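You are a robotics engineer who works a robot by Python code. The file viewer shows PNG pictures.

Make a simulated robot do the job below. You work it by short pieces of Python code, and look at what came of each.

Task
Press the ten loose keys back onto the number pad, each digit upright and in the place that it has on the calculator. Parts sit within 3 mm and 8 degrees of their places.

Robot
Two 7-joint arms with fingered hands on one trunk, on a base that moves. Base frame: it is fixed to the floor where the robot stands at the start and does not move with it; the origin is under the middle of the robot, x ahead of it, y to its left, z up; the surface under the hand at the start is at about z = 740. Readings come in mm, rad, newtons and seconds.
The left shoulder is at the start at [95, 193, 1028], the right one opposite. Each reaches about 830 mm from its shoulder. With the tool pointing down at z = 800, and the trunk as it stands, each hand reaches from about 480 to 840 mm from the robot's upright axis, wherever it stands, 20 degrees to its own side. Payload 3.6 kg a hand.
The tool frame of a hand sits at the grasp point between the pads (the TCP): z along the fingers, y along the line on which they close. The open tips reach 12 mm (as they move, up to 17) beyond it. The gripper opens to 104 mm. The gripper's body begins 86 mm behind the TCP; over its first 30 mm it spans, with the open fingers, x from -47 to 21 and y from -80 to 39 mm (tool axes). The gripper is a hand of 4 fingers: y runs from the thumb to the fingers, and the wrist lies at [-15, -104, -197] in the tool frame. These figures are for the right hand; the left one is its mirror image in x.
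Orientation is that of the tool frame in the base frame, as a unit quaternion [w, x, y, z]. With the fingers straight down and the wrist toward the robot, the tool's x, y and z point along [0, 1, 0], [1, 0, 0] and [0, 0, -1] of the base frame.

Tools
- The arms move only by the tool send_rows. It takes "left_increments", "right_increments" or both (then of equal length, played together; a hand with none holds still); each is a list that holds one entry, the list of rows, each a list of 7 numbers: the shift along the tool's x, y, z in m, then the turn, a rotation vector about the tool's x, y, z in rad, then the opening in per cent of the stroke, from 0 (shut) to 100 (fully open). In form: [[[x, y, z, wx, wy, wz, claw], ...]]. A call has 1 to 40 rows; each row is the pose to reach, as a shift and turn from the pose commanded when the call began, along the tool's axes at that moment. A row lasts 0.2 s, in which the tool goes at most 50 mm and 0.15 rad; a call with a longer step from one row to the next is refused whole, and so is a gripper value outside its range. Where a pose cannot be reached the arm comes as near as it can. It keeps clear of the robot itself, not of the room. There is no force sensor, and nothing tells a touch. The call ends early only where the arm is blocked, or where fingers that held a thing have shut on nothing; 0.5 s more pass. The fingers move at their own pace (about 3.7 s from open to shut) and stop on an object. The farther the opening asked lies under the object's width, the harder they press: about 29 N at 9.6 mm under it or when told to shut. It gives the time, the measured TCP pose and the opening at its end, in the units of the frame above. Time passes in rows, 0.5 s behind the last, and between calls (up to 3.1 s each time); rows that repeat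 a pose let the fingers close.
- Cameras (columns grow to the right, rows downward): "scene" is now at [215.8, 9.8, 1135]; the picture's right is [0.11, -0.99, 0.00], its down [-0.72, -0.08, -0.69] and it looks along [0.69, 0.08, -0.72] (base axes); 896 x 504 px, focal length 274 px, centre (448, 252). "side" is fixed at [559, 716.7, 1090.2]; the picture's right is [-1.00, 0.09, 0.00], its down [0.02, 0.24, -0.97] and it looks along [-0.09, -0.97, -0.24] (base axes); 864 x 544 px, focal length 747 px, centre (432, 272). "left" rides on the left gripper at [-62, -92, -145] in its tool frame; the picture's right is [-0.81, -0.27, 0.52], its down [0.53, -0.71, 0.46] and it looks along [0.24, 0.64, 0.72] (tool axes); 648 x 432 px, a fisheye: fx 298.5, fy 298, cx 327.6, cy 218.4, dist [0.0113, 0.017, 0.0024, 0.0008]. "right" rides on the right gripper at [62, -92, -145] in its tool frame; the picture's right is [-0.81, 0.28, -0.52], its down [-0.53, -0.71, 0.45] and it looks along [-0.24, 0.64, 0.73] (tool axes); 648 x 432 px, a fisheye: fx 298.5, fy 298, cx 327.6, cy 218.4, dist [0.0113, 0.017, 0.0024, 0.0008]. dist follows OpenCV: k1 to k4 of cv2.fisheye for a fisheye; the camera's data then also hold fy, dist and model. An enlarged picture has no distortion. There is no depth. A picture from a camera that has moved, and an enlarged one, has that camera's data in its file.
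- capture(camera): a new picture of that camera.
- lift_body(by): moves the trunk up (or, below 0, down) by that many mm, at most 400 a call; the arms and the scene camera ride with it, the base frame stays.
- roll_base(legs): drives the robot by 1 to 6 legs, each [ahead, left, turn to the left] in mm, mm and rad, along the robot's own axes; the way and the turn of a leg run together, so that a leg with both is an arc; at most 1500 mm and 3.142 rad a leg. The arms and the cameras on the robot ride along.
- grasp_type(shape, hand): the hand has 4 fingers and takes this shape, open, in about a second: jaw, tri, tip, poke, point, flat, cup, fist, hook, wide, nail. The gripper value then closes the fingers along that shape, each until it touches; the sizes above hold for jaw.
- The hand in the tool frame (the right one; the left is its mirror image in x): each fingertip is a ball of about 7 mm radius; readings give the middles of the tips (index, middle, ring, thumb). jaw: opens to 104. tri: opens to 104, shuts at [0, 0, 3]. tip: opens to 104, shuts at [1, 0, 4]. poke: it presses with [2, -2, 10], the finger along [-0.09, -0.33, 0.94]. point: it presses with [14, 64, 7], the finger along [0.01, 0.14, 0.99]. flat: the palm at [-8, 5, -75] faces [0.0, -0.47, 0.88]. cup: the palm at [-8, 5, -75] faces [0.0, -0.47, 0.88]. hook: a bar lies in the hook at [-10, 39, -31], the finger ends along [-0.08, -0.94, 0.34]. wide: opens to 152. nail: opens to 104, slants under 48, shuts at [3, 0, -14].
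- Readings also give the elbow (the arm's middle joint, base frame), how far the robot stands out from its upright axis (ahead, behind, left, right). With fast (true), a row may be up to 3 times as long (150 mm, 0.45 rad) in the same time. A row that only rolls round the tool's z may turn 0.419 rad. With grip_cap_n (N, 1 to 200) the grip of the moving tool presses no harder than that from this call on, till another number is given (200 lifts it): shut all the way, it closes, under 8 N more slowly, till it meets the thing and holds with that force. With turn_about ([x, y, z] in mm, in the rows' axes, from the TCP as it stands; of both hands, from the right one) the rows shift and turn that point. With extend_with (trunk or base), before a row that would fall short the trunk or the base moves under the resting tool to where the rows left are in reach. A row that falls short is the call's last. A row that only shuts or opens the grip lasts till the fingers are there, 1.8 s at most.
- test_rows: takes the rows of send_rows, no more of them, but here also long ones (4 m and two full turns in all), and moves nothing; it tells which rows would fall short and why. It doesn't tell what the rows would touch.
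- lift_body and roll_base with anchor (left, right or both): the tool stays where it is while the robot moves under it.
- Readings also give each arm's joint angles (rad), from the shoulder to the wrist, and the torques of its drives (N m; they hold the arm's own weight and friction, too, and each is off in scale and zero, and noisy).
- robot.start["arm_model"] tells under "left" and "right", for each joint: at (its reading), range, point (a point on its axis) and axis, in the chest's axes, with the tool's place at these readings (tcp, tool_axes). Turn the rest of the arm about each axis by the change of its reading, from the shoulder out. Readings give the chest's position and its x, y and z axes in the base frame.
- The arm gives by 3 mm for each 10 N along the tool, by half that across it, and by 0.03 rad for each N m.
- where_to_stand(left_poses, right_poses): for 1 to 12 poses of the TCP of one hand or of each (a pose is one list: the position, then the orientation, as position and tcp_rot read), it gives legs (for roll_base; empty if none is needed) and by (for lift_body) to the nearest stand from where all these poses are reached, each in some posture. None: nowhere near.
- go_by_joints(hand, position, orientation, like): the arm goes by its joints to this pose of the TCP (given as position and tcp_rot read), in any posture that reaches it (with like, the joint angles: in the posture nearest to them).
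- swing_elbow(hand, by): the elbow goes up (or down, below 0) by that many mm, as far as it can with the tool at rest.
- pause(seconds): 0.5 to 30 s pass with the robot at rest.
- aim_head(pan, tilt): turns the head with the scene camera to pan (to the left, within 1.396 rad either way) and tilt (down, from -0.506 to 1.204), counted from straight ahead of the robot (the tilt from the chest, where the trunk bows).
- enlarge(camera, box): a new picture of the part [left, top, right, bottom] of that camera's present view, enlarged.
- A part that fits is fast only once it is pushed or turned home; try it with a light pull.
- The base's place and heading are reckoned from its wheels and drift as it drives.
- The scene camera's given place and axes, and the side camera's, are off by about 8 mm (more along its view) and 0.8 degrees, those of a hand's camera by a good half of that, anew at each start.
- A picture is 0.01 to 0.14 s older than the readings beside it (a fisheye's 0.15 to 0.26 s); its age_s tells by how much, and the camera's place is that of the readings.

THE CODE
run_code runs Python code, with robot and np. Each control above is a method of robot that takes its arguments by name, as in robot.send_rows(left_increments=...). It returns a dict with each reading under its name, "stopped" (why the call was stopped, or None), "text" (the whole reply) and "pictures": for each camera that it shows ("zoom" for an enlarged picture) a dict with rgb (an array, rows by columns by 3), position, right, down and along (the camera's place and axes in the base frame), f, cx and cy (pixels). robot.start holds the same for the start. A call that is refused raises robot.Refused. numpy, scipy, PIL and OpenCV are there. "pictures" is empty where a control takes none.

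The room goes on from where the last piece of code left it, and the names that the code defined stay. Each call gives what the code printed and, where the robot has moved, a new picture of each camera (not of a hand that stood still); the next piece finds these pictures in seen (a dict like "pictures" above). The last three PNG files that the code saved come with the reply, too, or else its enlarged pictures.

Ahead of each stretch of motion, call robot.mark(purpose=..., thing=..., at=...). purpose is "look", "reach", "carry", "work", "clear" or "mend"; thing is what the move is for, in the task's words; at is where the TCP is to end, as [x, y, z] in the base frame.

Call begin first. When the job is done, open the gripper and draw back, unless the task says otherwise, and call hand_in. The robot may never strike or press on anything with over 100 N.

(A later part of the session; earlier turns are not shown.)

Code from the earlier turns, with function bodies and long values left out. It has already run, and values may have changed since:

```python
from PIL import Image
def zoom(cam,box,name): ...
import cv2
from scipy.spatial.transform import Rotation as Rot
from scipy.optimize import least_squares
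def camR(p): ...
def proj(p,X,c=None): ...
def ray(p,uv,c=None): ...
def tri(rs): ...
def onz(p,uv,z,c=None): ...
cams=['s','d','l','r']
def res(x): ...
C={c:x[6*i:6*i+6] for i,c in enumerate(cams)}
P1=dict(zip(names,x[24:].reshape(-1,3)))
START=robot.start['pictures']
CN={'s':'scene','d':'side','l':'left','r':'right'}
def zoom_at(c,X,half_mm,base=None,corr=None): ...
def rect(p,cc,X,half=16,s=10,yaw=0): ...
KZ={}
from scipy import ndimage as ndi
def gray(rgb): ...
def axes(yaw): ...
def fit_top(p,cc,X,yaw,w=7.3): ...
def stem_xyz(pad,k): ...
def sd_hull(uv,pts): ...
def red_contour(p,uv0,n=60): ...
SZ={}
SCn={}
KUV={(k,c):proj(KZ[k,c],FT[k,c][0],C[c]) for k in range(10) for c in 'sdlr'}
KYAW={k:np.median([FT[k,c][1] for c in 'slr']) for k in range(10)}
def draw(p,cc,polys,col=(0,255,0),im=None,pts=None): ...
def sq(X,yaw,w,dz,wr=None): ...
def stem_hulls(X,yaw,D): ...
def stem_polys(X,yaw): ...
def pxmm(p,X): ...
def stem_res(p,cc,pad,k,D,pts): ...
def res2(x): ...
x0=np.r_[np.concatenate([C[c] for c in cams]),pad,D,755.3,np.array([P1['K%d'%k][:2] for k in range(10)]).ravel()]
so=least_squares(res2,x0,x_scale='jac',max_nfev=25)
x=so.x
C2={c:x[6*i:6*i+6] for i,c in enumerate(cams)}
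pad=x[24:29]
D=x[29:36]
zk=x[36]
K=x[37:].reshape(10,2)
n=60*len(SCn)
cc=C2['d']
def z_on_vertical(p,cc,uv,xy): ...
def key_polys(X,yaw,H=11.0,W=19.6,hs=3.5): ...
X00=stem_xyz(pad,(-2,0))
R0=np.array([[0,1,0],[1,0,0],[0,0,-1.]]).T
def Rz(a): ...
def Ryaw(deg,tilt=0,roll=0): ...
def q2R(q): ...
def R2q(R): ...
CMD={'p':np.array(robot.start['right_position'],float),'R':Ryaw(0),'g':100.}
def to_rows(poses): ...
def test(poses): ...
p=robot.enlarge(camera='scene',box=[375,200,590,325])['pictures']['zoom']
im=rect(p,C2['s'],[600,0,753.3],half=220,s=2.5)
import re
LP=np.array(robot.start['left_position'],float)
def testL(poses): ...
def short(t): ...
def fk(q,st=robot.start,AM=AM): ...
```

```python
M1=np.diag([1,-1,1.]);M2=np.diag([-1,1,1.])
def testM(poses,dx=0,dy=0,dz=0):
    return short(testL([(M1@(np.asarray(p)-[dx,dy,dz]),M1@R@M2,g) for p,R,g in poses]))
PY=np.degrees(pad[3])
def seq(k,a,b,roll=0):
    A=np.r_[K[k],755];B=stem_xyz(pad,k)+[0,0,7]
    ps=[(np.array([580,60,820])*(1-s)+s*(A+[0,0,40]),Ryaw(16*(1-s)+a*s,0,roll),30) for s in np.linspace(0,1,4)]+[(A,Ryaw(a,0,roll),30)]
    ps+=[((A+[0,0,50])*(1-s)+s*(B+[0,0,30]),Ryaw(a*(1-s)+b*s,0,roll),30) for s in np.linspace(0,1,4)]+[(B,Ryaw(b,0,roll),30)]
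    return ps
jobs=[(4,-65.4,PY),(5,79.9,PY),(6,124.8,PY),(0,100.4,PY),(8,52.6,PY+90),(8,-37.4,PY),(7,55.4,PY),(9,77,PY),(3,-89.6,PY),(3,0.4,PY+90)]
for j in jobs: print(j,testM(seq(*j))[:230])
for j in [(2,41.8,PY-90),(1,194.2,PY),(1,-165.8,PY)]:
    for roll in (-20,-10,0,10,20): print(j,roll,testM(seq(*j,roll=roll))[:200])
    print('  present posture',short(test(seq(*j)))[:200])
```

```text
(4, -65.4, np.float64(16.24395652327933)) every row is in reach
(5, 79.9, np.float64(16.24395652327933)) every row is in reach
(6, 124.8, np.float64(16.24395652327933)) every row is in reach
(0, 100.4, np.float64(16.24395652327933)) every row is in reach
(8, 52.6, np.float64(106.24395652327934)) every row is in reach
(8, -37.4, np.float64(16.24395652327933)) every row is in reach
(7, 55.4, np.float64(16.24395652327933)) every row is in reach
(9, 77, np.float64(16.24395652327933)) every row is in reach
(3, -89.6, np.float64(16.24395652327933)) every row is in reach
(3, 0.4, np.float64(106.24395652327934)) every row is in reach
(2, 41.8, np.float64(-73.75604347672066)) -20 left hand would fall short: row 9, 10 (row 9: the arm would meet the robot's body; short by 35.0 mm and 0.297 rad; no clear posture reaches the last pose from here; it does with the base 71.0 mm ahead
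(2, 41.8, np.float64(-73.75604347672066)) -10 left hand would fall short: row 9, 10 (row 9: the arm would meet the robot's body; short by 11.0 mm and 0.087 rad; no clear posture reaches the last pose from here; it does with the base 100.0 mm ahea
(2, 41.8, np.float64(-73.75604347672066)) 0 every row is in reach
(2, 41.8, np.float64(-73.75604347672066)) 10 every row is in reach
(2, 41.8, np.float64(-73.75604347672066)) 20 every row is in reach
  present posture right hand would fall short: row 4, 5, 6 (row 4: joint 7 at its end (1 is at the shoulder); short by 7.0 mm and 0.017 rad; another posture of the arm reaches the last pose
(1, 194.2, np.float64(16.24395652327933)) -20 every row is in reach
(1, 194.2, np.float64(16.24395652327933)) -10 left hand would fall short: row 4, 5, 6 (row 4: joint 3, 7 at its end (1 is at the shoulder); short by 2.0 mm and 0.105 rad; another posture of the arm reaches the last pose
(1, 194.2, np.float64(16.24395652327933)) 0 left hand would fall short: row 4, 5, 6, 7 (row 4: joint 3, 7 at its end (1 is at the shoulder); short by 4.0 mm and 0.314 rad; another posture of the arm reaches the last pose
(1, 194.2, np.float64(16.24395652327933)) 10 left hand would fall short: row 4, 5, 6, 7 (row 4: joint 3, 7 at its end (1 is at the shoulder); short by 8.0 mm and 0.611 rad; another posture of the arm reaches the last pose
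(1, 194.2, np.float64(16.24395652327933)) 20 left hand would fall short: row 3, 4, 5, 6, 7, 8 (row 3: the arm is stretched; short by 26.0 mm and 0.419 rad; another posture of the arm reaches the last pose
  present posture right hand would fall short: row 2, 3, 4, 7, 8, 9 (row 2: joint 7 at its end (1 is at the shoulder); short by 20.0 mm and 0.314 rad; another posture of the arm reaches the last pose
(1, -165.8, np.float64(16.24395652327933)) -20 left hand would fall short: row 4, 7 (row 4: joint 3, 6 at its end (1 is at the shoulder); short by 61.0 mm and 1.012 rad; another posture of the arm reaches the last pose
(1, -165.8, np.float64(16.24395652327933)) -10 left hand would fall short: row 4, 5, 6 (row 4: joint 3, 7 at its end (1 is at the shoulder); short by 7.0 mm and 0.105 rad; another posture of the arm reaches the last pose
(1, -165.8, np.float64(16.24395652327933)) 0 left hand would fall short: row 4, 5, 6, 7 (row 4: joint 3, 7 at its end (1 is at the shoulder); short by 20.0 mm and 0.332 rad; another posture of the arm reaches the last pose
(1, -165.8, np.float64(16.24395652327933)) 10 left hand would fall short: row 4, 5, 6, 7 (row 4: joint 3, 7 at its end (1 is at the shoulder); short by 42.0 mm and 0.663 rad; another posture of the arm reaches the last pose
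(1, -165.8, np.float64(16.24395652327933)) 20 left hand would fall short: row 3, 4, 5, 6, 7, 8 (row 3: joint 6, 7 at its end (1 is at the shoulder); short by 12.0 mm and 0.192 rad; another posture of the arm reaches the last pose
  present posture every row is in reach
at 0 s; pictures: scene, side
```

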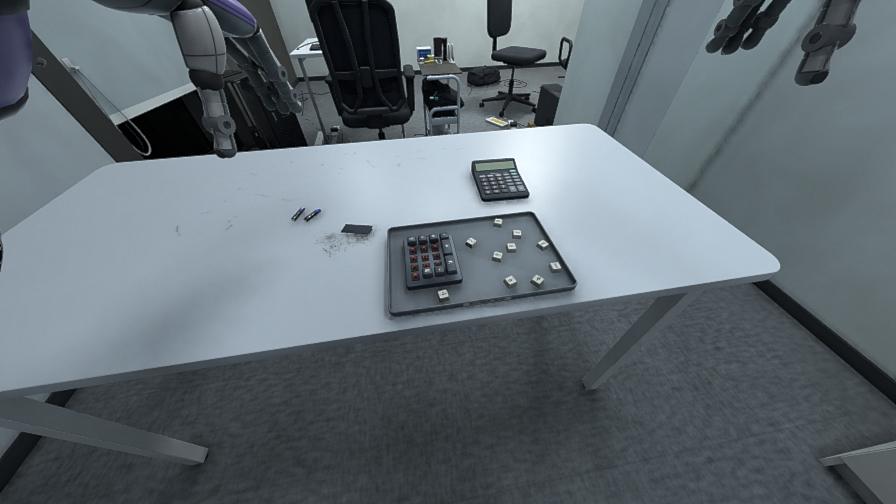

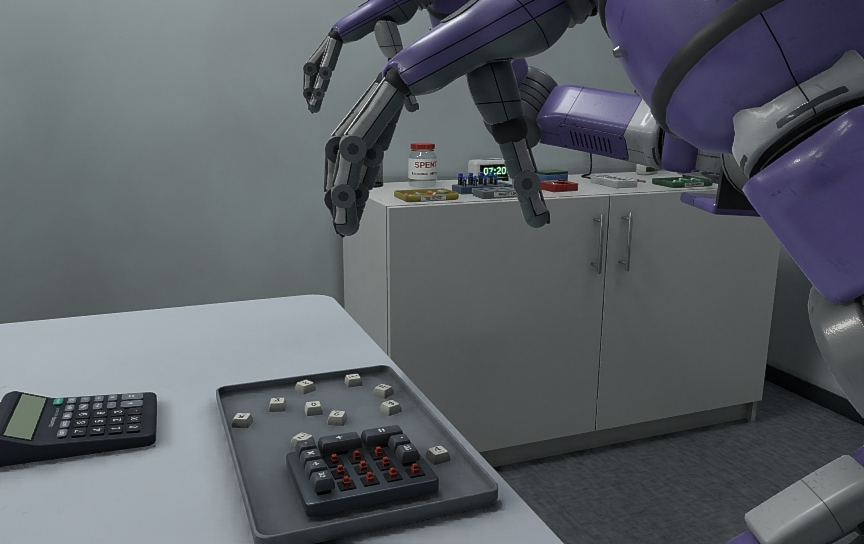

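```python
CMD['ang']=np.array([0.,0,0]); LOG=[]; ST=[robot.start]
def smooth(s,a=0,b=1):
    s=np.clip((s-a)/(b-a),0,1); return s*s*(3-2*s)
def ramp(s,a=0,b=1):
    return np.clip((s-a)/(b-a),0,1)
def bez(ctrl,ang1,g1,ang0=None,g0=None,aw=(0.05,0.95),gw=(0,0.7),vmax=40,wmax=0.14,nmin=3):
    from math import comb
    ctrl=np.array(ctrl,float);n=len(ctrl)-1
    ang0=CMD['ang'] if ang0 is None else np.array(ang0,float); g0=CMD['g'] if g0 is None else g0
    ang1=np.array(ang1,float)
    s=np.linspace(0,1,600)
    P=sum(comb(n,i)*((1-s)**(n-i)*s**i)[:,None]*ctrl[i] for i in range(n+1))
    A=ang0+smooth(s,*aw)[:,None]*(ang1-ang0)
    cost=np.r_[0,np.cumsum(np.maximum(np.linalg.norm(np.diff(P,axis=0),axis=1)/vmax,np.radians(np.linalg.norm(np.diff(A,axis=0),axis=1))/wmax)+1e-9)]
    for N in range(nmin,80):
        v=np.minimum(1,np.minimum(np.arange(N)+0.8,N-np.arange(N)-0.3)/2.5)
        if v.sum()>=cost[-1]: break
    u=np.interp(np.cumsum(v)/v.sum()*cost[-1],cost,s)
    return [(np.array([np.interp(t,s,P[:,i]) for i in range(3)]),np.array([np.interp(t,s,A[:,i]) for i in range(3)]),float(g0+ramp(t,*gw)*(g1-g0))) for t in u]
def PR(path): return [(p,Ryaw(*a),g) for p,a,g in path]
def tcp(st=None):
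    st=ST[-1] if st is None else st
    return np.array(st['right_position'],float),q2R(st['right_tcp_rot'])
def tips(st=None):
    st=ST[-1] if st is None else st
    p,R=tcp(st); return p+np.array(st['right_fingertips'])@R.T
def report(r):
    p,R=tcp(r)
    print('t',r['t'],'stopped',r['stopped'],'pos',p,'err',p-CMD['p'],'roterr deg',np.degrees(Rot.from_matrix(R@CMD['R'].T).as_rotvec()),'gap',r['right_finger_gap'])
    print('  tips',r['right_fingertips'],'\n  q',r['right_joint angles'],'tau',r['right_joint torques'],'chest',r['chest position'])
def send(path,**kw):
    r=robot.send_rows(right_increments=[to_rows(PR(path))],**kw)
    p,a,g=path[-1]; CMD.update(p=np.array(p,float),ang=np.array(a,float),R=Ryaw(*a),g=g)
    ST.append(r); LOG.append(dict(CMD)); report(r); return r
r=robot.mark(purpose='reach',thing='key 4',at=[float(K[4][0]),float(K[4][1]),757.])
r=robot.grasp_type(shape='tip',hand='right'); ST.append(r); print(r['text'])
A=np.r_[K[4],797]
path=bez([CMD['p'],A+[10,-40,130],A],[np.degrees(KYAW[4]),0,0],26,gw=(0,0.85))
t=test(PR(path));print(len(path),t)
if t.startswith('every'):
    r=send(path); print(r['text'])
```

```text
t: 0.9
left_position: [511.0, 253.1, 1015.0]
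left_tcp_rot: [0.001, 0.707, 0.707, 0.0]
left_finger_gap: 103.7
left_shape: jaw
left_fingertips: [[-6.1, 57.5, 3.2], [11.2, 59.5, 4.1], [28.0, 59.7, 0.0], [-0.3, -59.3, 1.8]]
left_joint angles: [1.923, 0.885, -0.497, 2.014, 1.161, -2.011, 0.731]
left_joint torques: [15.76, 2.31, 3.49, -0.19, -0.02, 0.7, 0.02]
left_elbow: [302.1, 423.7, 994.1]
right_position: [562.8, -227.6, 1071.3]
right_tcp_rot: [0.001, 0.708, 0.707, 0.0]
right_finger_gap: 103.3
right_shape: tip
right_fingertips: [[0.8, 57.7, 3.1], [-9.3, -3.9, -42.1], [-24.8, -7.5, -50.1], [-0.7, -59.3, 2.1]]
right_joint angles: [2.269, 0.789, -0.817, 1.714, -1.946, 1.915, -2.436]
right_joint torques: [12.83, -0.87, 6.76, 0.07, -0.35, -0.7, 0.1]
right_elbow: [329.4, -396.4, 1062.6]
trunk travel left (down, up): [-255.0, 281.0]
robot x, y, heading: [-0.8, 3.5, 0.003]
stands out: [629.0, 291.0, 504.0, 478.0]
chest position: [78.6, -1.1, 1039.7]
chest axes: [[0.804, 0.0, -0.5947], [0.0, 1.0, 0.0], [0.5947, 0.0, 0.804]]
head pan, tilt: [0.112, 0.806]
14 every row is in reach
right fingertips at the last pose, as now bent (base frame): [[517.0, 6.0, 794.0], [483.0, 59.0, 839.0], [466.0, 56.0, 847.0], [468.0, 113.0, 795.0]]
t 4.2 stopped None pos [493.6  57.4 796.5] err [ 0.19 -0.64 -0.5 ] roterr deg [ 0.11  0.02 -0.08] gap 26.7
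  tips [[-0.3, 17.8, 3.1], [-8.8, -3.9, -46.4], [-24.6, -6.8, -55.5], [0.1, -19.2, 2.6]] 
  q [2.295, -0.093, -1.777, 1.482, -1.745, 1.948, -0.471] tau [14.94, 0.79, 7.06, -0.45, -0.33, 0.28, 0.16] chest [78.6, -1.1, 1039.7]
t: 4.2
left_position: [511.0, 253.0, 1015.1]
left_tcp_rot: [0.001, 0.707, 0.707, 0.0]
left_finger_gap: 103.7
left_shape: jaw
left_fingertips: [[-6.1, 57.5, 3.2], [11.2, 59.5, 4.1], [28.0, 59.7, 0.0], [-0.3, -59.3, 1.8]]
left_joint angles: [1.925, 0.887, -0.501, 2.014, 1.162, -2.007, 0.733]
left_joint torques: [15.32, 2.87, 3.51, -0.18, -0.06, 0.7, 0.06]
left_elbow: [302.7, 427.3, 995.7]
right_position: [493.6, 57.4, 796.5]
right_tcp_rot: [-0.001, 0.977, 0.212, 0.0]
right_finger_gap: 26.7
right_shape: tip
right_fingertips: [[-0.3, 17.8, 3.1], [-8.8, -3.9, -46.4], [-24.6, -6.8, -55.5], [0.1, -19.2, 2.6]]
right_joint angles: [2.295, -0.093, -1.777, 1.482, -1.745, 1.948, -0.471]
right_joint torques: [14.94, 0.79, 7.06, -0.45, -0.33, 0.28, 0.16]
right_elbow: [401.8, -133.5, 1047.4]
right joints allow a turn about the tool's z of: [4.014, -2.269]
trunk travel left (down, up): [-255.0, 281.0]
robot x, y, heading: [-0.8, 3.5, 0.003]
stands out: [588.0, 291.0, 505.0, 260.0]
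chest position: [78.6, -1.1, 1039.7]
chest axes: [[0.804, 0.0, -0.5946], [0.0, 1.0, 0.0], [0.5946, 0.0, 0.804]]
head pan, tilt: [0.112, 0.806]
at 4 s; pictures: scene, right, side
```

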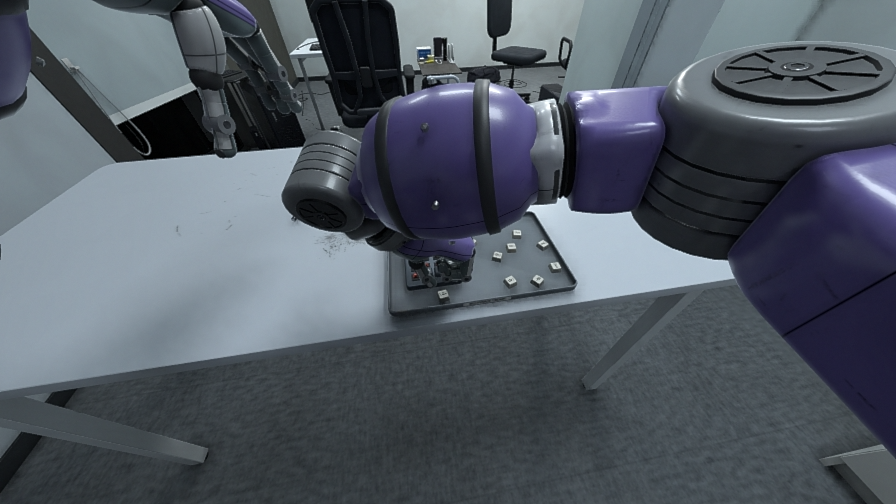

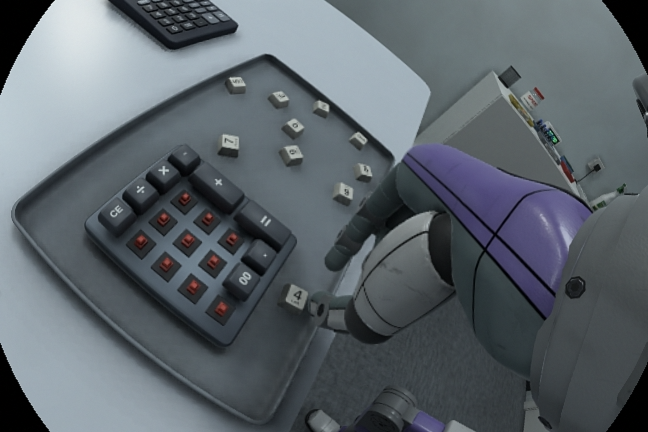

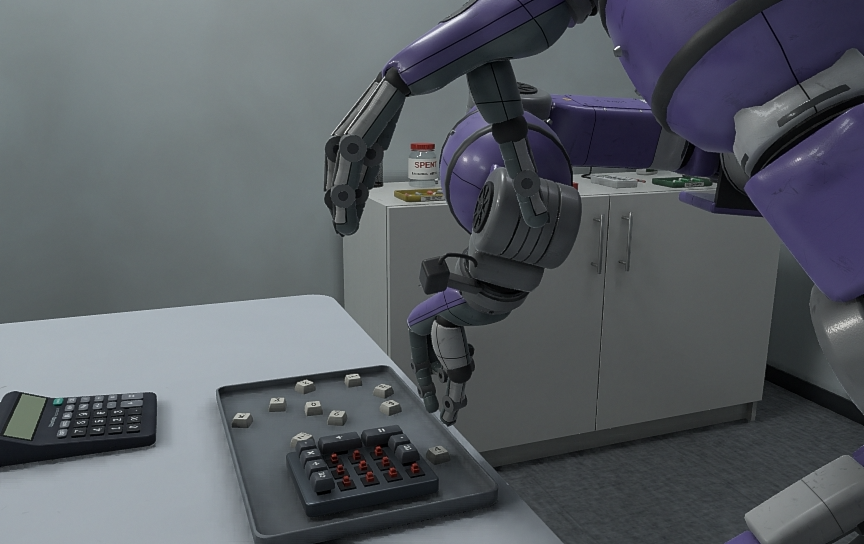

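```python
C=dict(C2)
cur={c:robot.capture(camera=CN[c])['pictures'][CN[c]] for c in 'sdr'}
def refresh():
    for c in 'sdr': cur[c]=robot.capture(camera=CN[c])['pictures'][CN[c]]
cur['l']=START['left']
def zm(c,X,half): return zoom_at(c,X,half,base=cur[c])
def sphere_outline(p,cc,X,r):
    t,_=ray(p,(0,0),cc); d=X-t; L=np.linalg.norm(d); d/=L
    a=np.cross(d,[0,0,1]);a/=np.linalg.norm(a);b=np.cross(d,a)
    th=np.linspace(0,2*np.pi,48,endpoint=False)
    return X+r*L/np.sqrt(L*L-r*r)*(np.cos(th)[:,None]*a+np.sin(th)[:,None]*b)
T=tips();FZ={}
for c in 'sdr':
    p=zm(c,tcp()[0],34);FZ[c]=p
    print(c,{a:(np.array(b).tolist()) for a,b in p.items() if a!='rgb'})
    Image.fromarray(draw(p,C[c],[sphere_outline(p,C[c],T[i],7) for i in (0,3)])).save(c+'.png')
p,R=tcp();print(R.T@(cur['r']['position']-p),(R.T@camR(cur['r'])).tolist())
p,R=tcp(robot.start);print(R.T@(START['right']['position']-p),(R.T@camR(START['right'])).tolist())
```

```text
s {'position': [215.8, 9.8, 1135.1], 'right': [0.1118, -0.9937, 0.0], 'down': [-0.7171, -0.0807, -0.6923], 'along': [0.6879, 0.0774, -0.7216], 'f': 3065.0, 'cx': 504.0, 'cy': -33.6, 'age_s': 0.021}
d {'position': [559.0, 716.7, 1090.2], 'right': [-0.9958, 0.0916, 0.0], 'down': [0.022, 0.2395, -0.9707], 'along': [-0.089, -0.9666, -0.2405], 'f': 5493.8, 'cx': 387.9, 'cy': -735.1, 'age_s': 0.113}
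r {'position': [511.3, 167.5, 940.6], 'right': [-0.6238, -0.5865, 0.5168], 'down': [-0.7804, 0.4297, -0.4542], 'along': [0.0442, -0.6866, -0.7257], 'f': 1615.1, 'cx': 336.1, 'cy': 18.6, 'age_s': 0.179}
[  61.8   -93.14 -143.89] [[-0.8104596196831777, -0.5322841706286724, -0.24459919574918015], [0.2741692724766229, -0.7136650030643683, 0.6446033458110305], [-0.5176740430933723, 0.4553633989455919, 0.7243326307768274]]
[  63.56  -93.59 -145.02] [[-0.8105942137388641, -0.5334457383530326, -0.24160435609910172], [0.2764015385121716, -0.7122368334836686, 0.6452293255403555], [-0.5162743555137891, 0.4562393420806072, 0.7247802788270917]]
at 4 s; pictures: s.png, d.png, r.png
```

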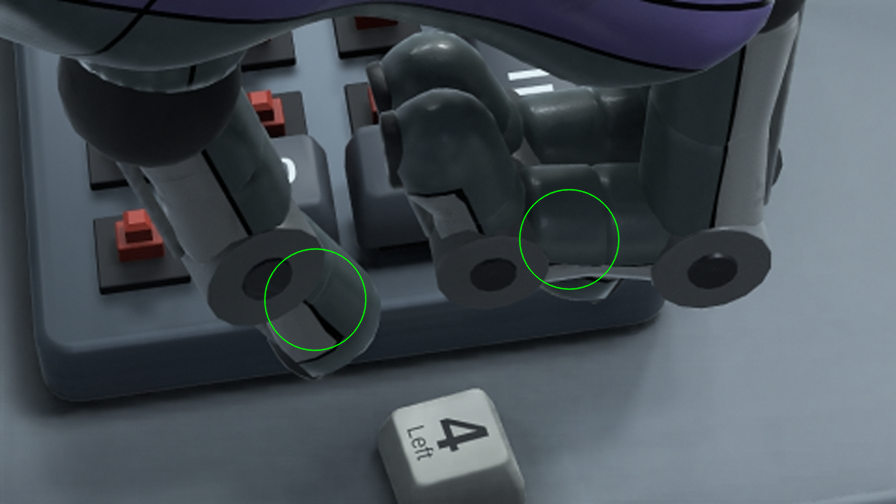

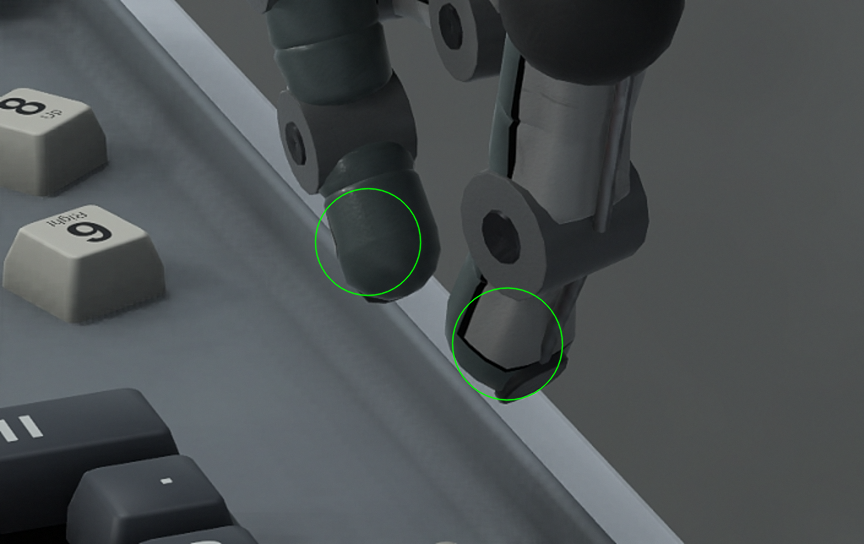

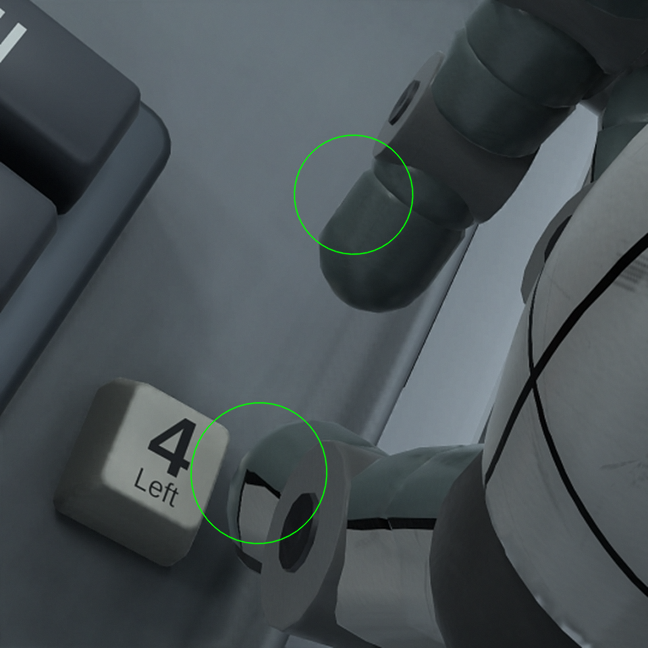

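```python
def unfish(p,uv):
    x=(uv[0]-p['cx'])/p['f'];y=(uv[1]-p['cy'])/p['fy'];td=np.hypot(x,y);th=td;k=p['dist']
    for _ in range(20): th=td/(1+k[0]*th**2+k[1]*th**4+k[2]*th**6+k[3]*th**8)
    return np.array([np.sin(th)*x/td,np.sin(th)*y/td,np.cos(th)])
pts={4:(297,297),7:(229,143),5:(236,83),9:(293,153),6:(345,191),0:(295,125),3:(279,97)}
f=lambda c:np.r_[np.concatenate([proj(cur['r'],np.r_[K[k],zk],c)-uv for k,uv in pts.items()]),proj(cur['r'],stem_xyz(pad,7),c)-(141,241),proj(cur['r'],stem_xyz(pad,0),c)-(222,308),c[:3]/4,c[3:]/0.01]
so=least_squares(f,np.zeros(6),x_scale='jac');cr=so.x;print(cr[:3],np.degrees(cr[3:]),so.fun)
def measure(c,cc,keys,stems):
    ko={};sn={}
    for k in keys:
        X=np.r_[K[k],zk];p=zoom_at(c,X-[0,0,3],22,base=cur[c],corr=cc)
        Y,y,w=fit_top(p,cc,X,KYAW[k]); ko[k]=(p,proj(p,Y,cc),Y,y,w)
    for k in stems:
        X=stem_xyz(pad,k)-[0,0,3];p=zoom_at(c,X,20,base=cur[c],corr=cc)
        q=red_contour(p,proj(p,X,cc))
        if q is not None: sn[k]=(p,q)
    return ko,sn
ko,sn=measure('r',cr,range(10),range(10))
for k,v in ko.items(): print(k,v[2][:2]-K[k],np.degrees(v[3]-KYAW[k]).round(2),np.array(v[4]))
TZ={}
for c,i,uv in (('r',0,(378,254)),('r',3,(308,505)),('d',0,(387,248)),('d',3,(510,328)),('s',3,(322,316))):
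    t,d=ray(FZ[c],uv,C[c]);X=t+d*np.linalg.norm(T[i]-t)
    TZ[c,i]=(zm(c,X,14),X)
ims=[]
for (c,i),(p,X) in TZ.items():
    im=draw(p,C[c],[sphere_outline(p,C[c],X,7 if i==0 else 8.2)]);u,v=proj(p,X,C[c]).astype(int)
    ims.append(np.array(Image.fromarray(im).crop((u-250,v-250,u+250,v+250))))
Image.fromarray(np.vstack([np.hstack(ims[:3]),np.hstack(ims[3:]+[ims[0]*0])])).save('a.png')
```

```text
[ 1.41 -4.81  3.14] [-0.25 -0.04  0.46] [-0.57 -0.13  0.29 -0.13 -0.16 -0.19 -0.21 -0.34  0.43  0.27 -0.67  0.91  0.54  0.16 -0.5  -0.45  0.84 -0.    0.35 -1.2   0.78 -0.44 -0.07  0.8 ]
0 [-0.27  0.19] -2.45 [14.7 14.5]
1 [-0.03  0.26] 3.6 [14.23 15.53]
2 [-0.61 -0.27] 1.81 [14.3  14.27]
3 [ 0.56 -0.  ] -1.55 [14.65 14.64]
4 [-0.36 -0.5 ] -0.13 [14.51 14.69]
5 [1.74 0.28] 0.41 [14.67 14.84]
6 [-0.59 -1.47] -0.29 [14.7  14.65]
7 [ 0.62 -1.96] -0.26 [14.65 14.73]
8 [0.75 0.07] -0.25 [14.87 14.61]
9 [0.49 0.31] -1.17 [14.7  14.53]
at 4 s; pictures: a.png
```

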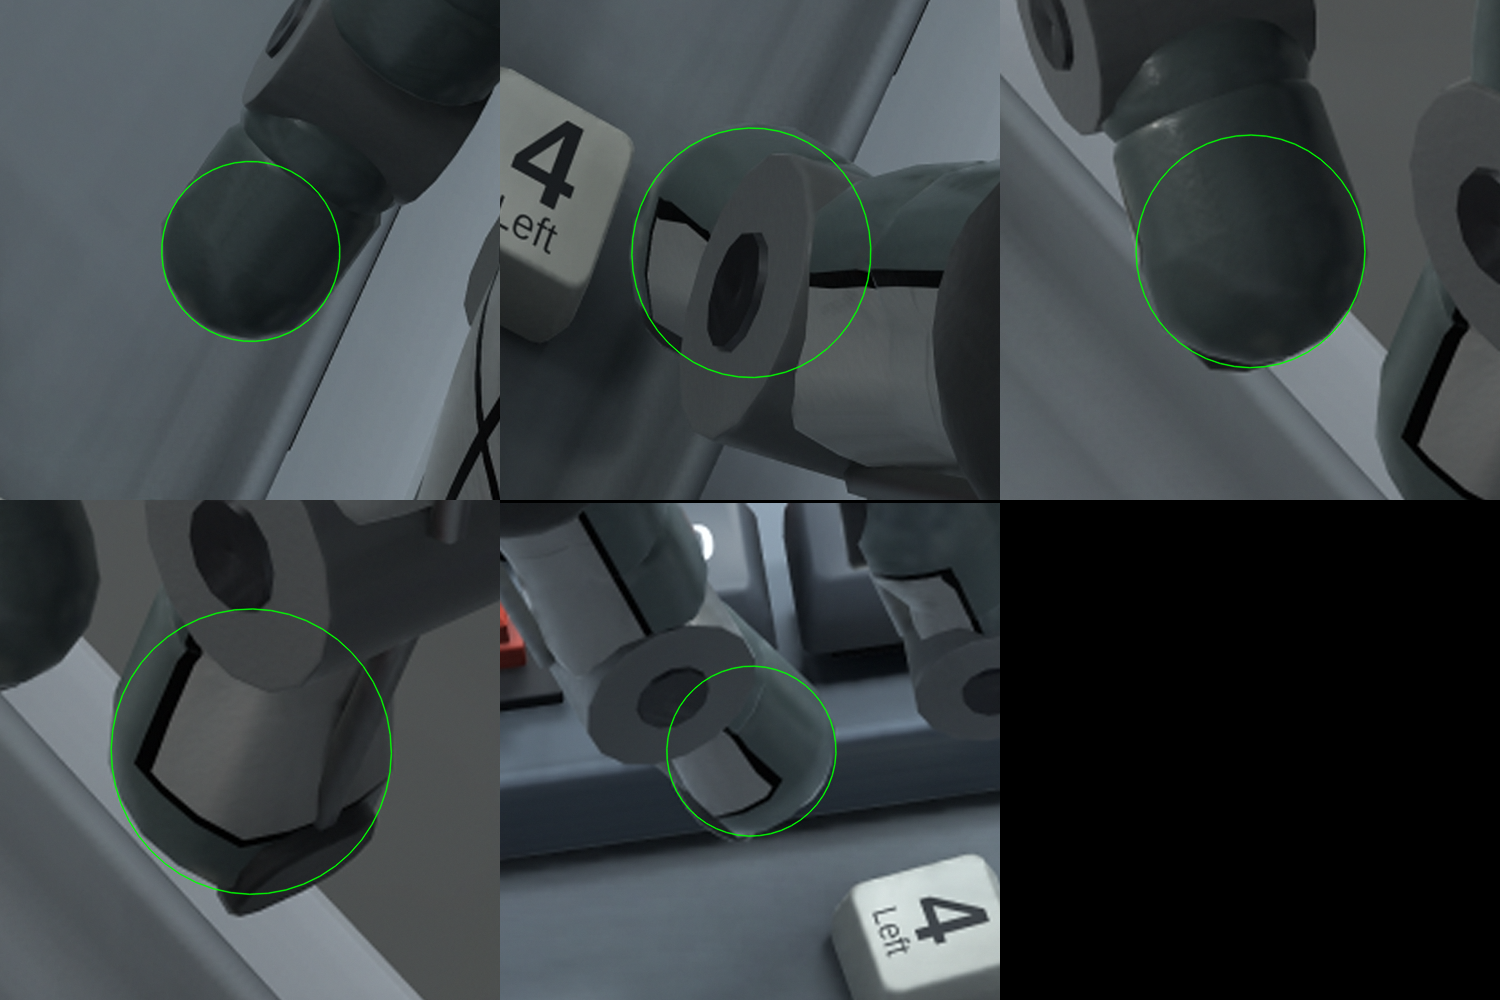

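```python
ko1={k:v for k,v in ko.items() if k in (4,6,7,8,9,5,3)};sn1=sn;T1=T.copy();ST1=ST[-1]
TUV={ci:proj(p,X,C[ci[0]]) for ci,(p,X) in TZ.items()}
def res3(x):
    Cc={c:x[6*i:6*i+6] for i,c in enumerate(cams)}
    pad=x[24:29];D=x[29:36];zk=x[36];K=x[37:57].reshape(10,2);d0=x[57:63];d1=x[63:69];TT={0:x[69:72],3:x[72:75]}; r=[]
    Cv=dict(Cc);Cv['r']=Cc['r']+d0
    for (k,c),pts in SCn.items():
        r.append(stem_res(SZ[k,c],Cv[c],pad,k,D,pts[::2])/0.4)
    for k,(p,pts) in sn1.items():
        r.append(stem_res(p,Cc['r']+d1,pad,k,D,pts[::2])/0.3)
    for (k,c),uv in KUV.items():
        r.append((proj(KZ[k,c],np.r_[K[k],zk],Cv[c])-uv)/pxmm(KZ[k,c],P1['K%d'%k])/0.12)
    for k,v in ko1.items():
        r.append((proj(v[0],np.r_[K[k],zk],Cc['r']+d1)-v[1])/pxmm(v[0],P1['K%d'%k])/0.15)
    Cv['r']=Cc['r']+d1
    for (c,i),uv in TUV.items():
        p=TZ[c,i][0];r.append((proj(p,TT[i],Cv[c])-uv)/pxmm(p,T1[i])/0.35)
    for i in (0,3): r.append((TT[i]-T1[i])/1.2)
    for d in (d0,d1): r.append(np.r_[d[:3]/0.8,d[3:]/0.002])
    for c in cams:
        s=1 if c in 'sd' else 0.6
        r.append(np.r_[Cc[c][:3]/(s*np.array([6,6,10])),Cc[c][3:]/(s*np.radians(0.6))])
    return np.concatenate(r)
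x0=np.r_[np.concatenate([C[c] for c in 'sdl']),cr,pad,D,zk,K.ravel(),C['r']-cr,np.zeros(6),T1[0],T1[3]]
so=least_squares(res3,x0,x_scale='jac',max_nfev=25)
x=so.x; C3={c:x[6*i:6*i+6] for i,c in enumerate(cams)}
for c in cams: print(c,C3[c][:3],np.degrees(C3[c][3:]))
sd=np.sqrt(np.diag(np.linalg.inv(so.jac.T@so.jac)))
print('pad',x[24:29],np.degrees(x[27]),sd[24:29],'D',x[29:36],'zk',x[36]);print(x[37:57].reshape(10,2)-K)
print('d0',x[57:60],np.degrees(x[60:63]),'d1',x[63:66],np.degrees(x[66:69]))
p,R=tcp();print('tips in tool',(x[69:75].reshape(2,3)-p)@R)
print(so.fun[-24-12-6-10-14:-24-12-6])
```

```text
s [-0.22 -6.6  16.3 ] [ 0.43 -1.17  0.11]
d [ 0.91 -6.1   2.62] [-0.16 -0.34 -0.35]
l [2.9  4.84 3.31] [-0.39  0.05  0.01]
r [-2.06 -3.35  4.31] [-0.03  0.3   0.18]
pad [566.36 101.97 767.78   0.28  20.98] 16.290591647308243 [0.71 0.76 0.91 0.   0.06] D [2.65 0.73 3.97 3.63 5.31 6.99 6.74] zk 753.9288726306503
[[0.99 2.15]
 [1.56 2.68]
 [1.09 2.69]
 [0.73 2.38]
 [1.59 0.84]
 [0.53 2.25]
 [1.52 1.85]
 [0.62 1.38]
 [1.77 2.31]
 [1.13 1.93]]
d0 [ 0.35  0.38 -0.09] [-0.09 -0.07 -0.12] d1 [-0.45 -0.54  0.17] [0.09 0.1  0.13]
tips in tool [[ -0.22  15.07   3.39]
 [ -0.38 -18.     1.97]]
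[ 1.2  -1.16  1.06 -1.78  6.55  1.6  -6.39 -1.13 -6.08  0.9   1.89  2.22  4.   -1.69  0.52 -1.14 -0.04  0.97  0.35  0.68  2.45  2.17  1.82 -3.42]
at 4 s; pictures: none, as the robot has not moved
```

```python
r=robot.capture(camera='right');print(r.keys());print(r['text'])
cc=C3['r']+x[63:69]
Image.fromarray(np.vstack([np.hstack([rect(v[0],cr,v[2],10,8,v[3]) for k,v in ko.items()]),np.hstack([rect(v[0],cc,np.r_[x[37:57].reshape(10,2)[k],x[36]],10,8,KYAW[k]) for k,v in ko.items()])])).save('a.png')
for k,v in ko.items(): print(k,v[0]['f'],v[0]['cx'],v[0]['cy'],v[0]['position'])
print(test([(CMD['p'],CMD['R'],26)]),T)
```

```text
dict_keys(['stopped', 'text', 'taken', 'pictures'])
taken
0 2417.3 618.7 1094.4 [511.3 167.5 940.6]
1 2417.3 64.1 981.0 [511.3 167.5 940.6]
2 2417.3 381.1 1261.3 [511.3 167.5 940.6]
3 2417.3 753.1 1363.3 [511.3 167.5 940.6]
4 2417.3 607.9 -346.8 [511.3 167.5 940.6]
5 2417.3 1164.1 1532.9 [511.3 167.5 940.6]
6 2417.3 188.8 532.8 [511.3 167.5 940.6]
7 2417.3 1186.2 965.4 [511.3 167.5 940.6]
8 2417.3 26.3 712.6 [511.3 167.5 940.6]
9 2417.3 626.8 857.9 [511.3 167.5 940.6]
every row is in reach
right fingertips at the last pose, as now bent (base frame): [[500.0, 42.0, 794.0], [483.0, 59.0, 844.0], [467.0, 55.0, 853.0], [485.0, 76.0, 795.0]] [[500.7   41.08 793.37]
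 [483.99  57.21 842.9 ]
 [468.42  53.28 852.  ]
 [485.73  74.92 793.94]]
at 4 s; pictures: scene, side, a.png
```

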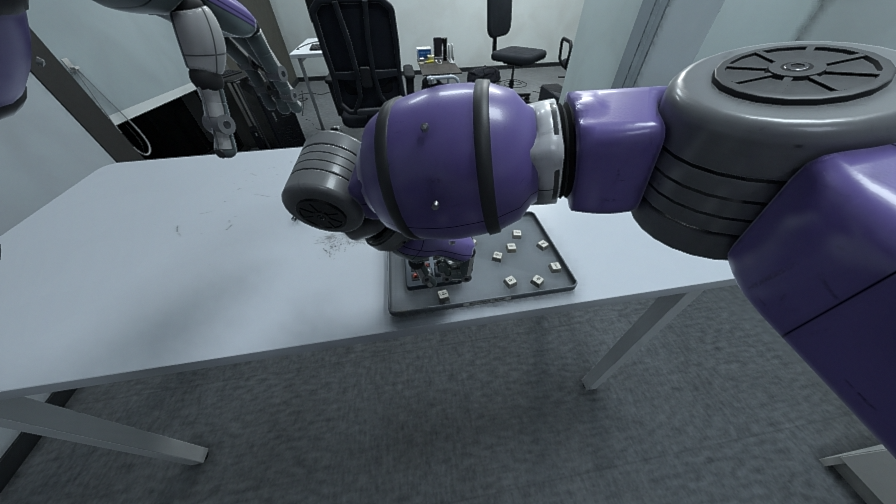

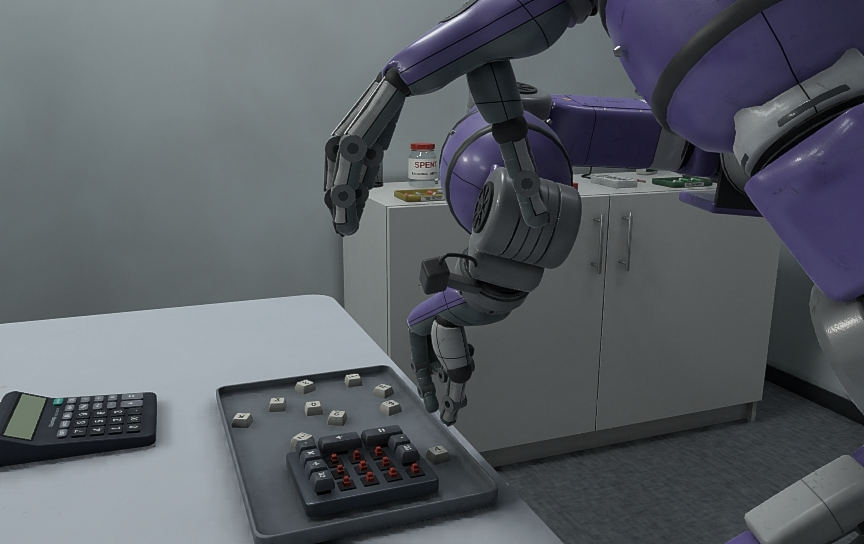

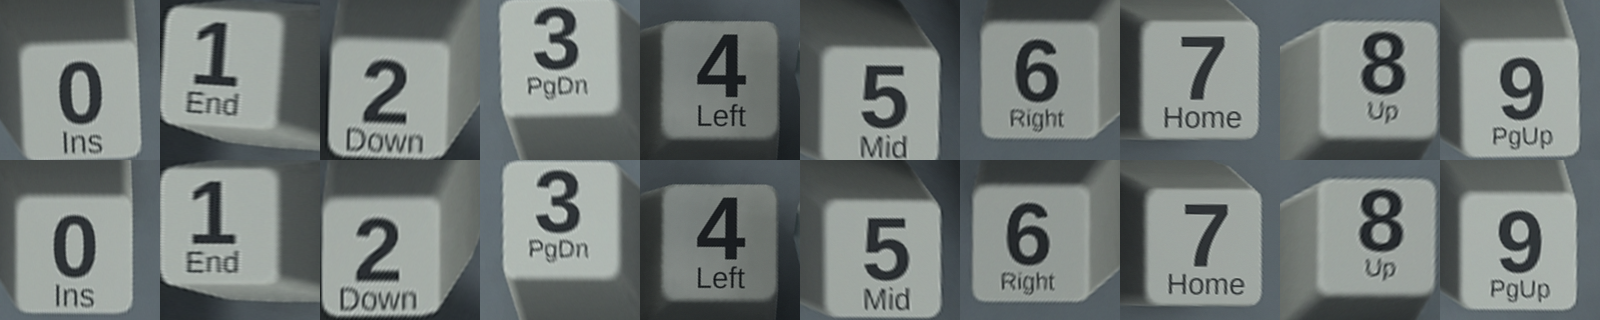

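```python
TS=12;TH=6.4
def norm(a): 
    a=a-a.mean(); return (a/a.std()).astype(np.float32)
for dz in (0,0.1,0.2,0.3,0.4,0.5,0.6):
    sc=[]
    for k in range(10):
        a=[norm(gray(rect(KZ[k,c],C2[c],KX+[0,0,dz],TH,TS,KYAW[k]))) for c in 'sdlr' for KX in [onz(KZ[k,c],KUV[k,c],zk,C2[c])]]
        sc.append(np.mean(np.mean(a,0)**2))
    print(dz,np.mean(sc))
    if dz==0 or np.mean(sc)>best[0]: best=(np.mean(sc),dz)
DZ=best[1]
TPL={k:norm(np.mean([norm(gray(rect(KZ[k,c],C2[c],onz(KZ[k,c],KUV[k,c],zk,C2[c])+[0,0,DZ],TH,TS,KYAW[k]))) for c in 'slr'],0)) for k in range(10)}
def match(p,cc,k,X,yaw,srch=6,fityaw=True):
    X=np.array(X,float)
    im=gray(rect(p,cc,X,TH+srch,TS,yaw))
    m=cv2.matchTemplate(im,TPL[k],cv2.TM_CCOEFF_NORMED);v,u=np.unravel_index(m.argmax(),m.shape)
    up,rt=axes(yaw);X=X+rt*(u/TS-srch)-up*(v/TS-srch)
    g=cv2.GaussianBlur(gray(p['rgb']),(0,0),1.0)
    n=TPL[k].shape[0];gg=((np.arange(n)+0.5)/TS-TH)[::2];U,V=np.meshgrid(gg,gg);t=norm(cv2.GaussianBlur(TPL[k],(0,0),1.0)[::2,::2]).astype(float)
    def f(z):
        up,rt=axes(yaw+(z[2]/10 if fityaw else 0));uv=proj(p,X+[z[0],z[1],0]+U[...,None]*rt-V[...,None]*up,cc)
        a=ndi.map_coordinates(g.astype(float),[uv[...,1],uv[...,0]],order=1);a=a-a.mean();return (a/(a.std()+1e-9)-t).ravel()
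    so=least_squares(f,np.zeros(3),diff_step=None,max_nfev=15)
    return X+[so.x[0],so.x[1],0],yaw+(so.x[2]/10 if fityaw else 0),1-np.mean(so.fun**2)/2
for (k,c) in list(KUV):
    Y,y,s=match(KZ[k,c],C2[c],k,np.r_[K[k],zk+DZ],KYAW[k]);KUV[k,c]=proj(KZ[k,c],Y,C2[c])
ko1={}
for k,v in ko.items():
    Y,y,s=match(v[0],cr,k,np.r_[K[k],zk+DZ],KYAW[k]);ko1[k]=(v[0],proj(v[0],Y,cr));print(k,Y[:2]-K[k],np.degrees(y-KYAW[k]).round(2),round(s,3))
so=least_squares(res3,x,x_scale='jac',max_nfev=25)
x=so.x; C3={c:x[6*i:6*i+6] for i,c in enumerate(cams)}
for c in cams: print(c,C3[c][:3],np.degrees(C3[c][3:]))
sd=np.sqrt(np.diag(np.linalg.inv(so.jac.T@so.jac)))
print('pad',x[24:29],np.degrees(x[27]),sd[24:29],'D',x[29:36],'zk',x[36]);print(x[37:57].reshape(10,2)-K)
print('d0',x[57:60],np.degrees(x[60:63]),'d1',x[63:66],np.degrees(x[66:69]))
p,R=tcp();print('tips in tool',(x[69:75].reshape(2,3)-p)@R)
print(so.fun[-24-12-6-10-20:-24-12-6])
```

```text
0 0.6838636
0.1 0.7461084
0.2 0.81271964
0.3 0.8816002
0.4 0.93967247
0.5 0.9588901
0.6 0.9240117
0 [ 0.14 -2.42] -0.42 0.994
1 [-0.58 -2.33] -0.52 0.968
2 [-0.   -2.94] -0.42 0.979
3 [ 0.55 -2.95] -0.45 0.99
4 [-0.34 -0.52] -0.26 0.96
5 [ 1.27 -3.01] -0.32 0.993
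6 [-0.53 -1.48] -0.31 0.994
7 [ 0.66 -1.93] -0.45 0.993
8 [-0.63 -1.78] -0.37 0.991
9 [ 0.06 -1.94] -0.14 0.991
s [-0.49 -7.24 15.09] [ 0.33 -1.16  0.18]
d [ 0.17 -5.34  2.11] [-0.1  -0.25 -0.34]
l [1.62 5.01 3.58] [-0.38  0.2   0.07]
r [-0.88 -3.97  4.54] [-0.2   0.04  0.06]
pad [566.12 102.3  767.75   0.28  21.01] 16.31654917846309 [0.71 0.76 0.91 0.   0.06] D [2.67 0.72 3.98 3.62 5.32 6.99 6.76] zk 754.3856057479122
[[ 0.5   2.11]
 [ 0.98  2.54]
 [ 0.53  2.57]
 [ 0.23  2.27]
 [ 1.25  1.16]
 [-0.06  2.06]
 [ 1.15  1.97]
 [ 0.34  1.58]
 [ 1.21  2.29]
 [ 0.69  1.93]]
d0 [0.36 0.46 0.2 ] [-0.06  0.03  0.03] d1 [-0.4  -0.65 -0.11] [ 0.04 -0.02 -0.03]
tips in tool [[ -0.51  15.21   3.61]
 [ -0.58 -18.19   1.91]]
[-0.12 -0.02  0.28  0.11 -0.12  0.08 -0.37 -0.1   0.48  0.12 -0.57 -0.02  0.36  0.1  -0.31  0.08  0.37  0.25  0.07  0.11  0.67 -0.66 -0.72  1.82 -0.18  0.52
  2.27  1.58  2.53 -3.48]
at 4 s; pictures: none, as the robot has not moved
```

```python
C=dict(C3);pad=x[24:29].copy();D=x[29:36].copy();zk=float(x[36]);K=x[37:57].reshape(10,2).copy()
KYAW={k:KYAW[k]+np.radians(0.07) for k in KYAW}
FLOOR=zk-9.8
def views(X=None,half=26,cs='sdr',polys=None,balls=False):
    refresh(); X=tcp()[0]-[0,0,6] if X is None else X; T=tips(); out={}
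    for c in cs:
        p=zm(c,X,half);out[c]=p
        pl=list(polys or [])
        if balls: pl+=[sphere_outline(p,C[c],T[i],r) for i,r in ((0,7),(3,8))]
        Image.fromarray(draw(p,C[c],pl)).save(c+'.png')
    return out
A=np.r_[K[4],FLOOR+13.5]+[-0.1,0.4,0.3]
r=send(bez([CMD['p'],A+[0,0,15],A],CMD['ang'],30,vmax=14,gw=(0,0.2)))
V=views(balls=True)
```

```text
t 5.7 stopped None pos [494.9  60.8 756.6] err [ 0.35  1.21 -1.79] roterr deg [ 0.25 -0.06  0.03] gap 30.9
  tips [[0.5, 21.9, 4.1], [-8.8, -3.9, -46.4], [-24.6, -6.8, -55.5], [-1.4, -23.2, 2.8]] 
  q [2.185, -0.101, -1.784, 1.449, -1.85, 1.939, -0.471] tau [14.22, -0.31, 6.8, 0.2, -0.35, 0.33, 0.09] chest [79.0, -0.6, 1040.9]
at 6 s; pictures: scene, right, side, s.png, d.png, r.png
```

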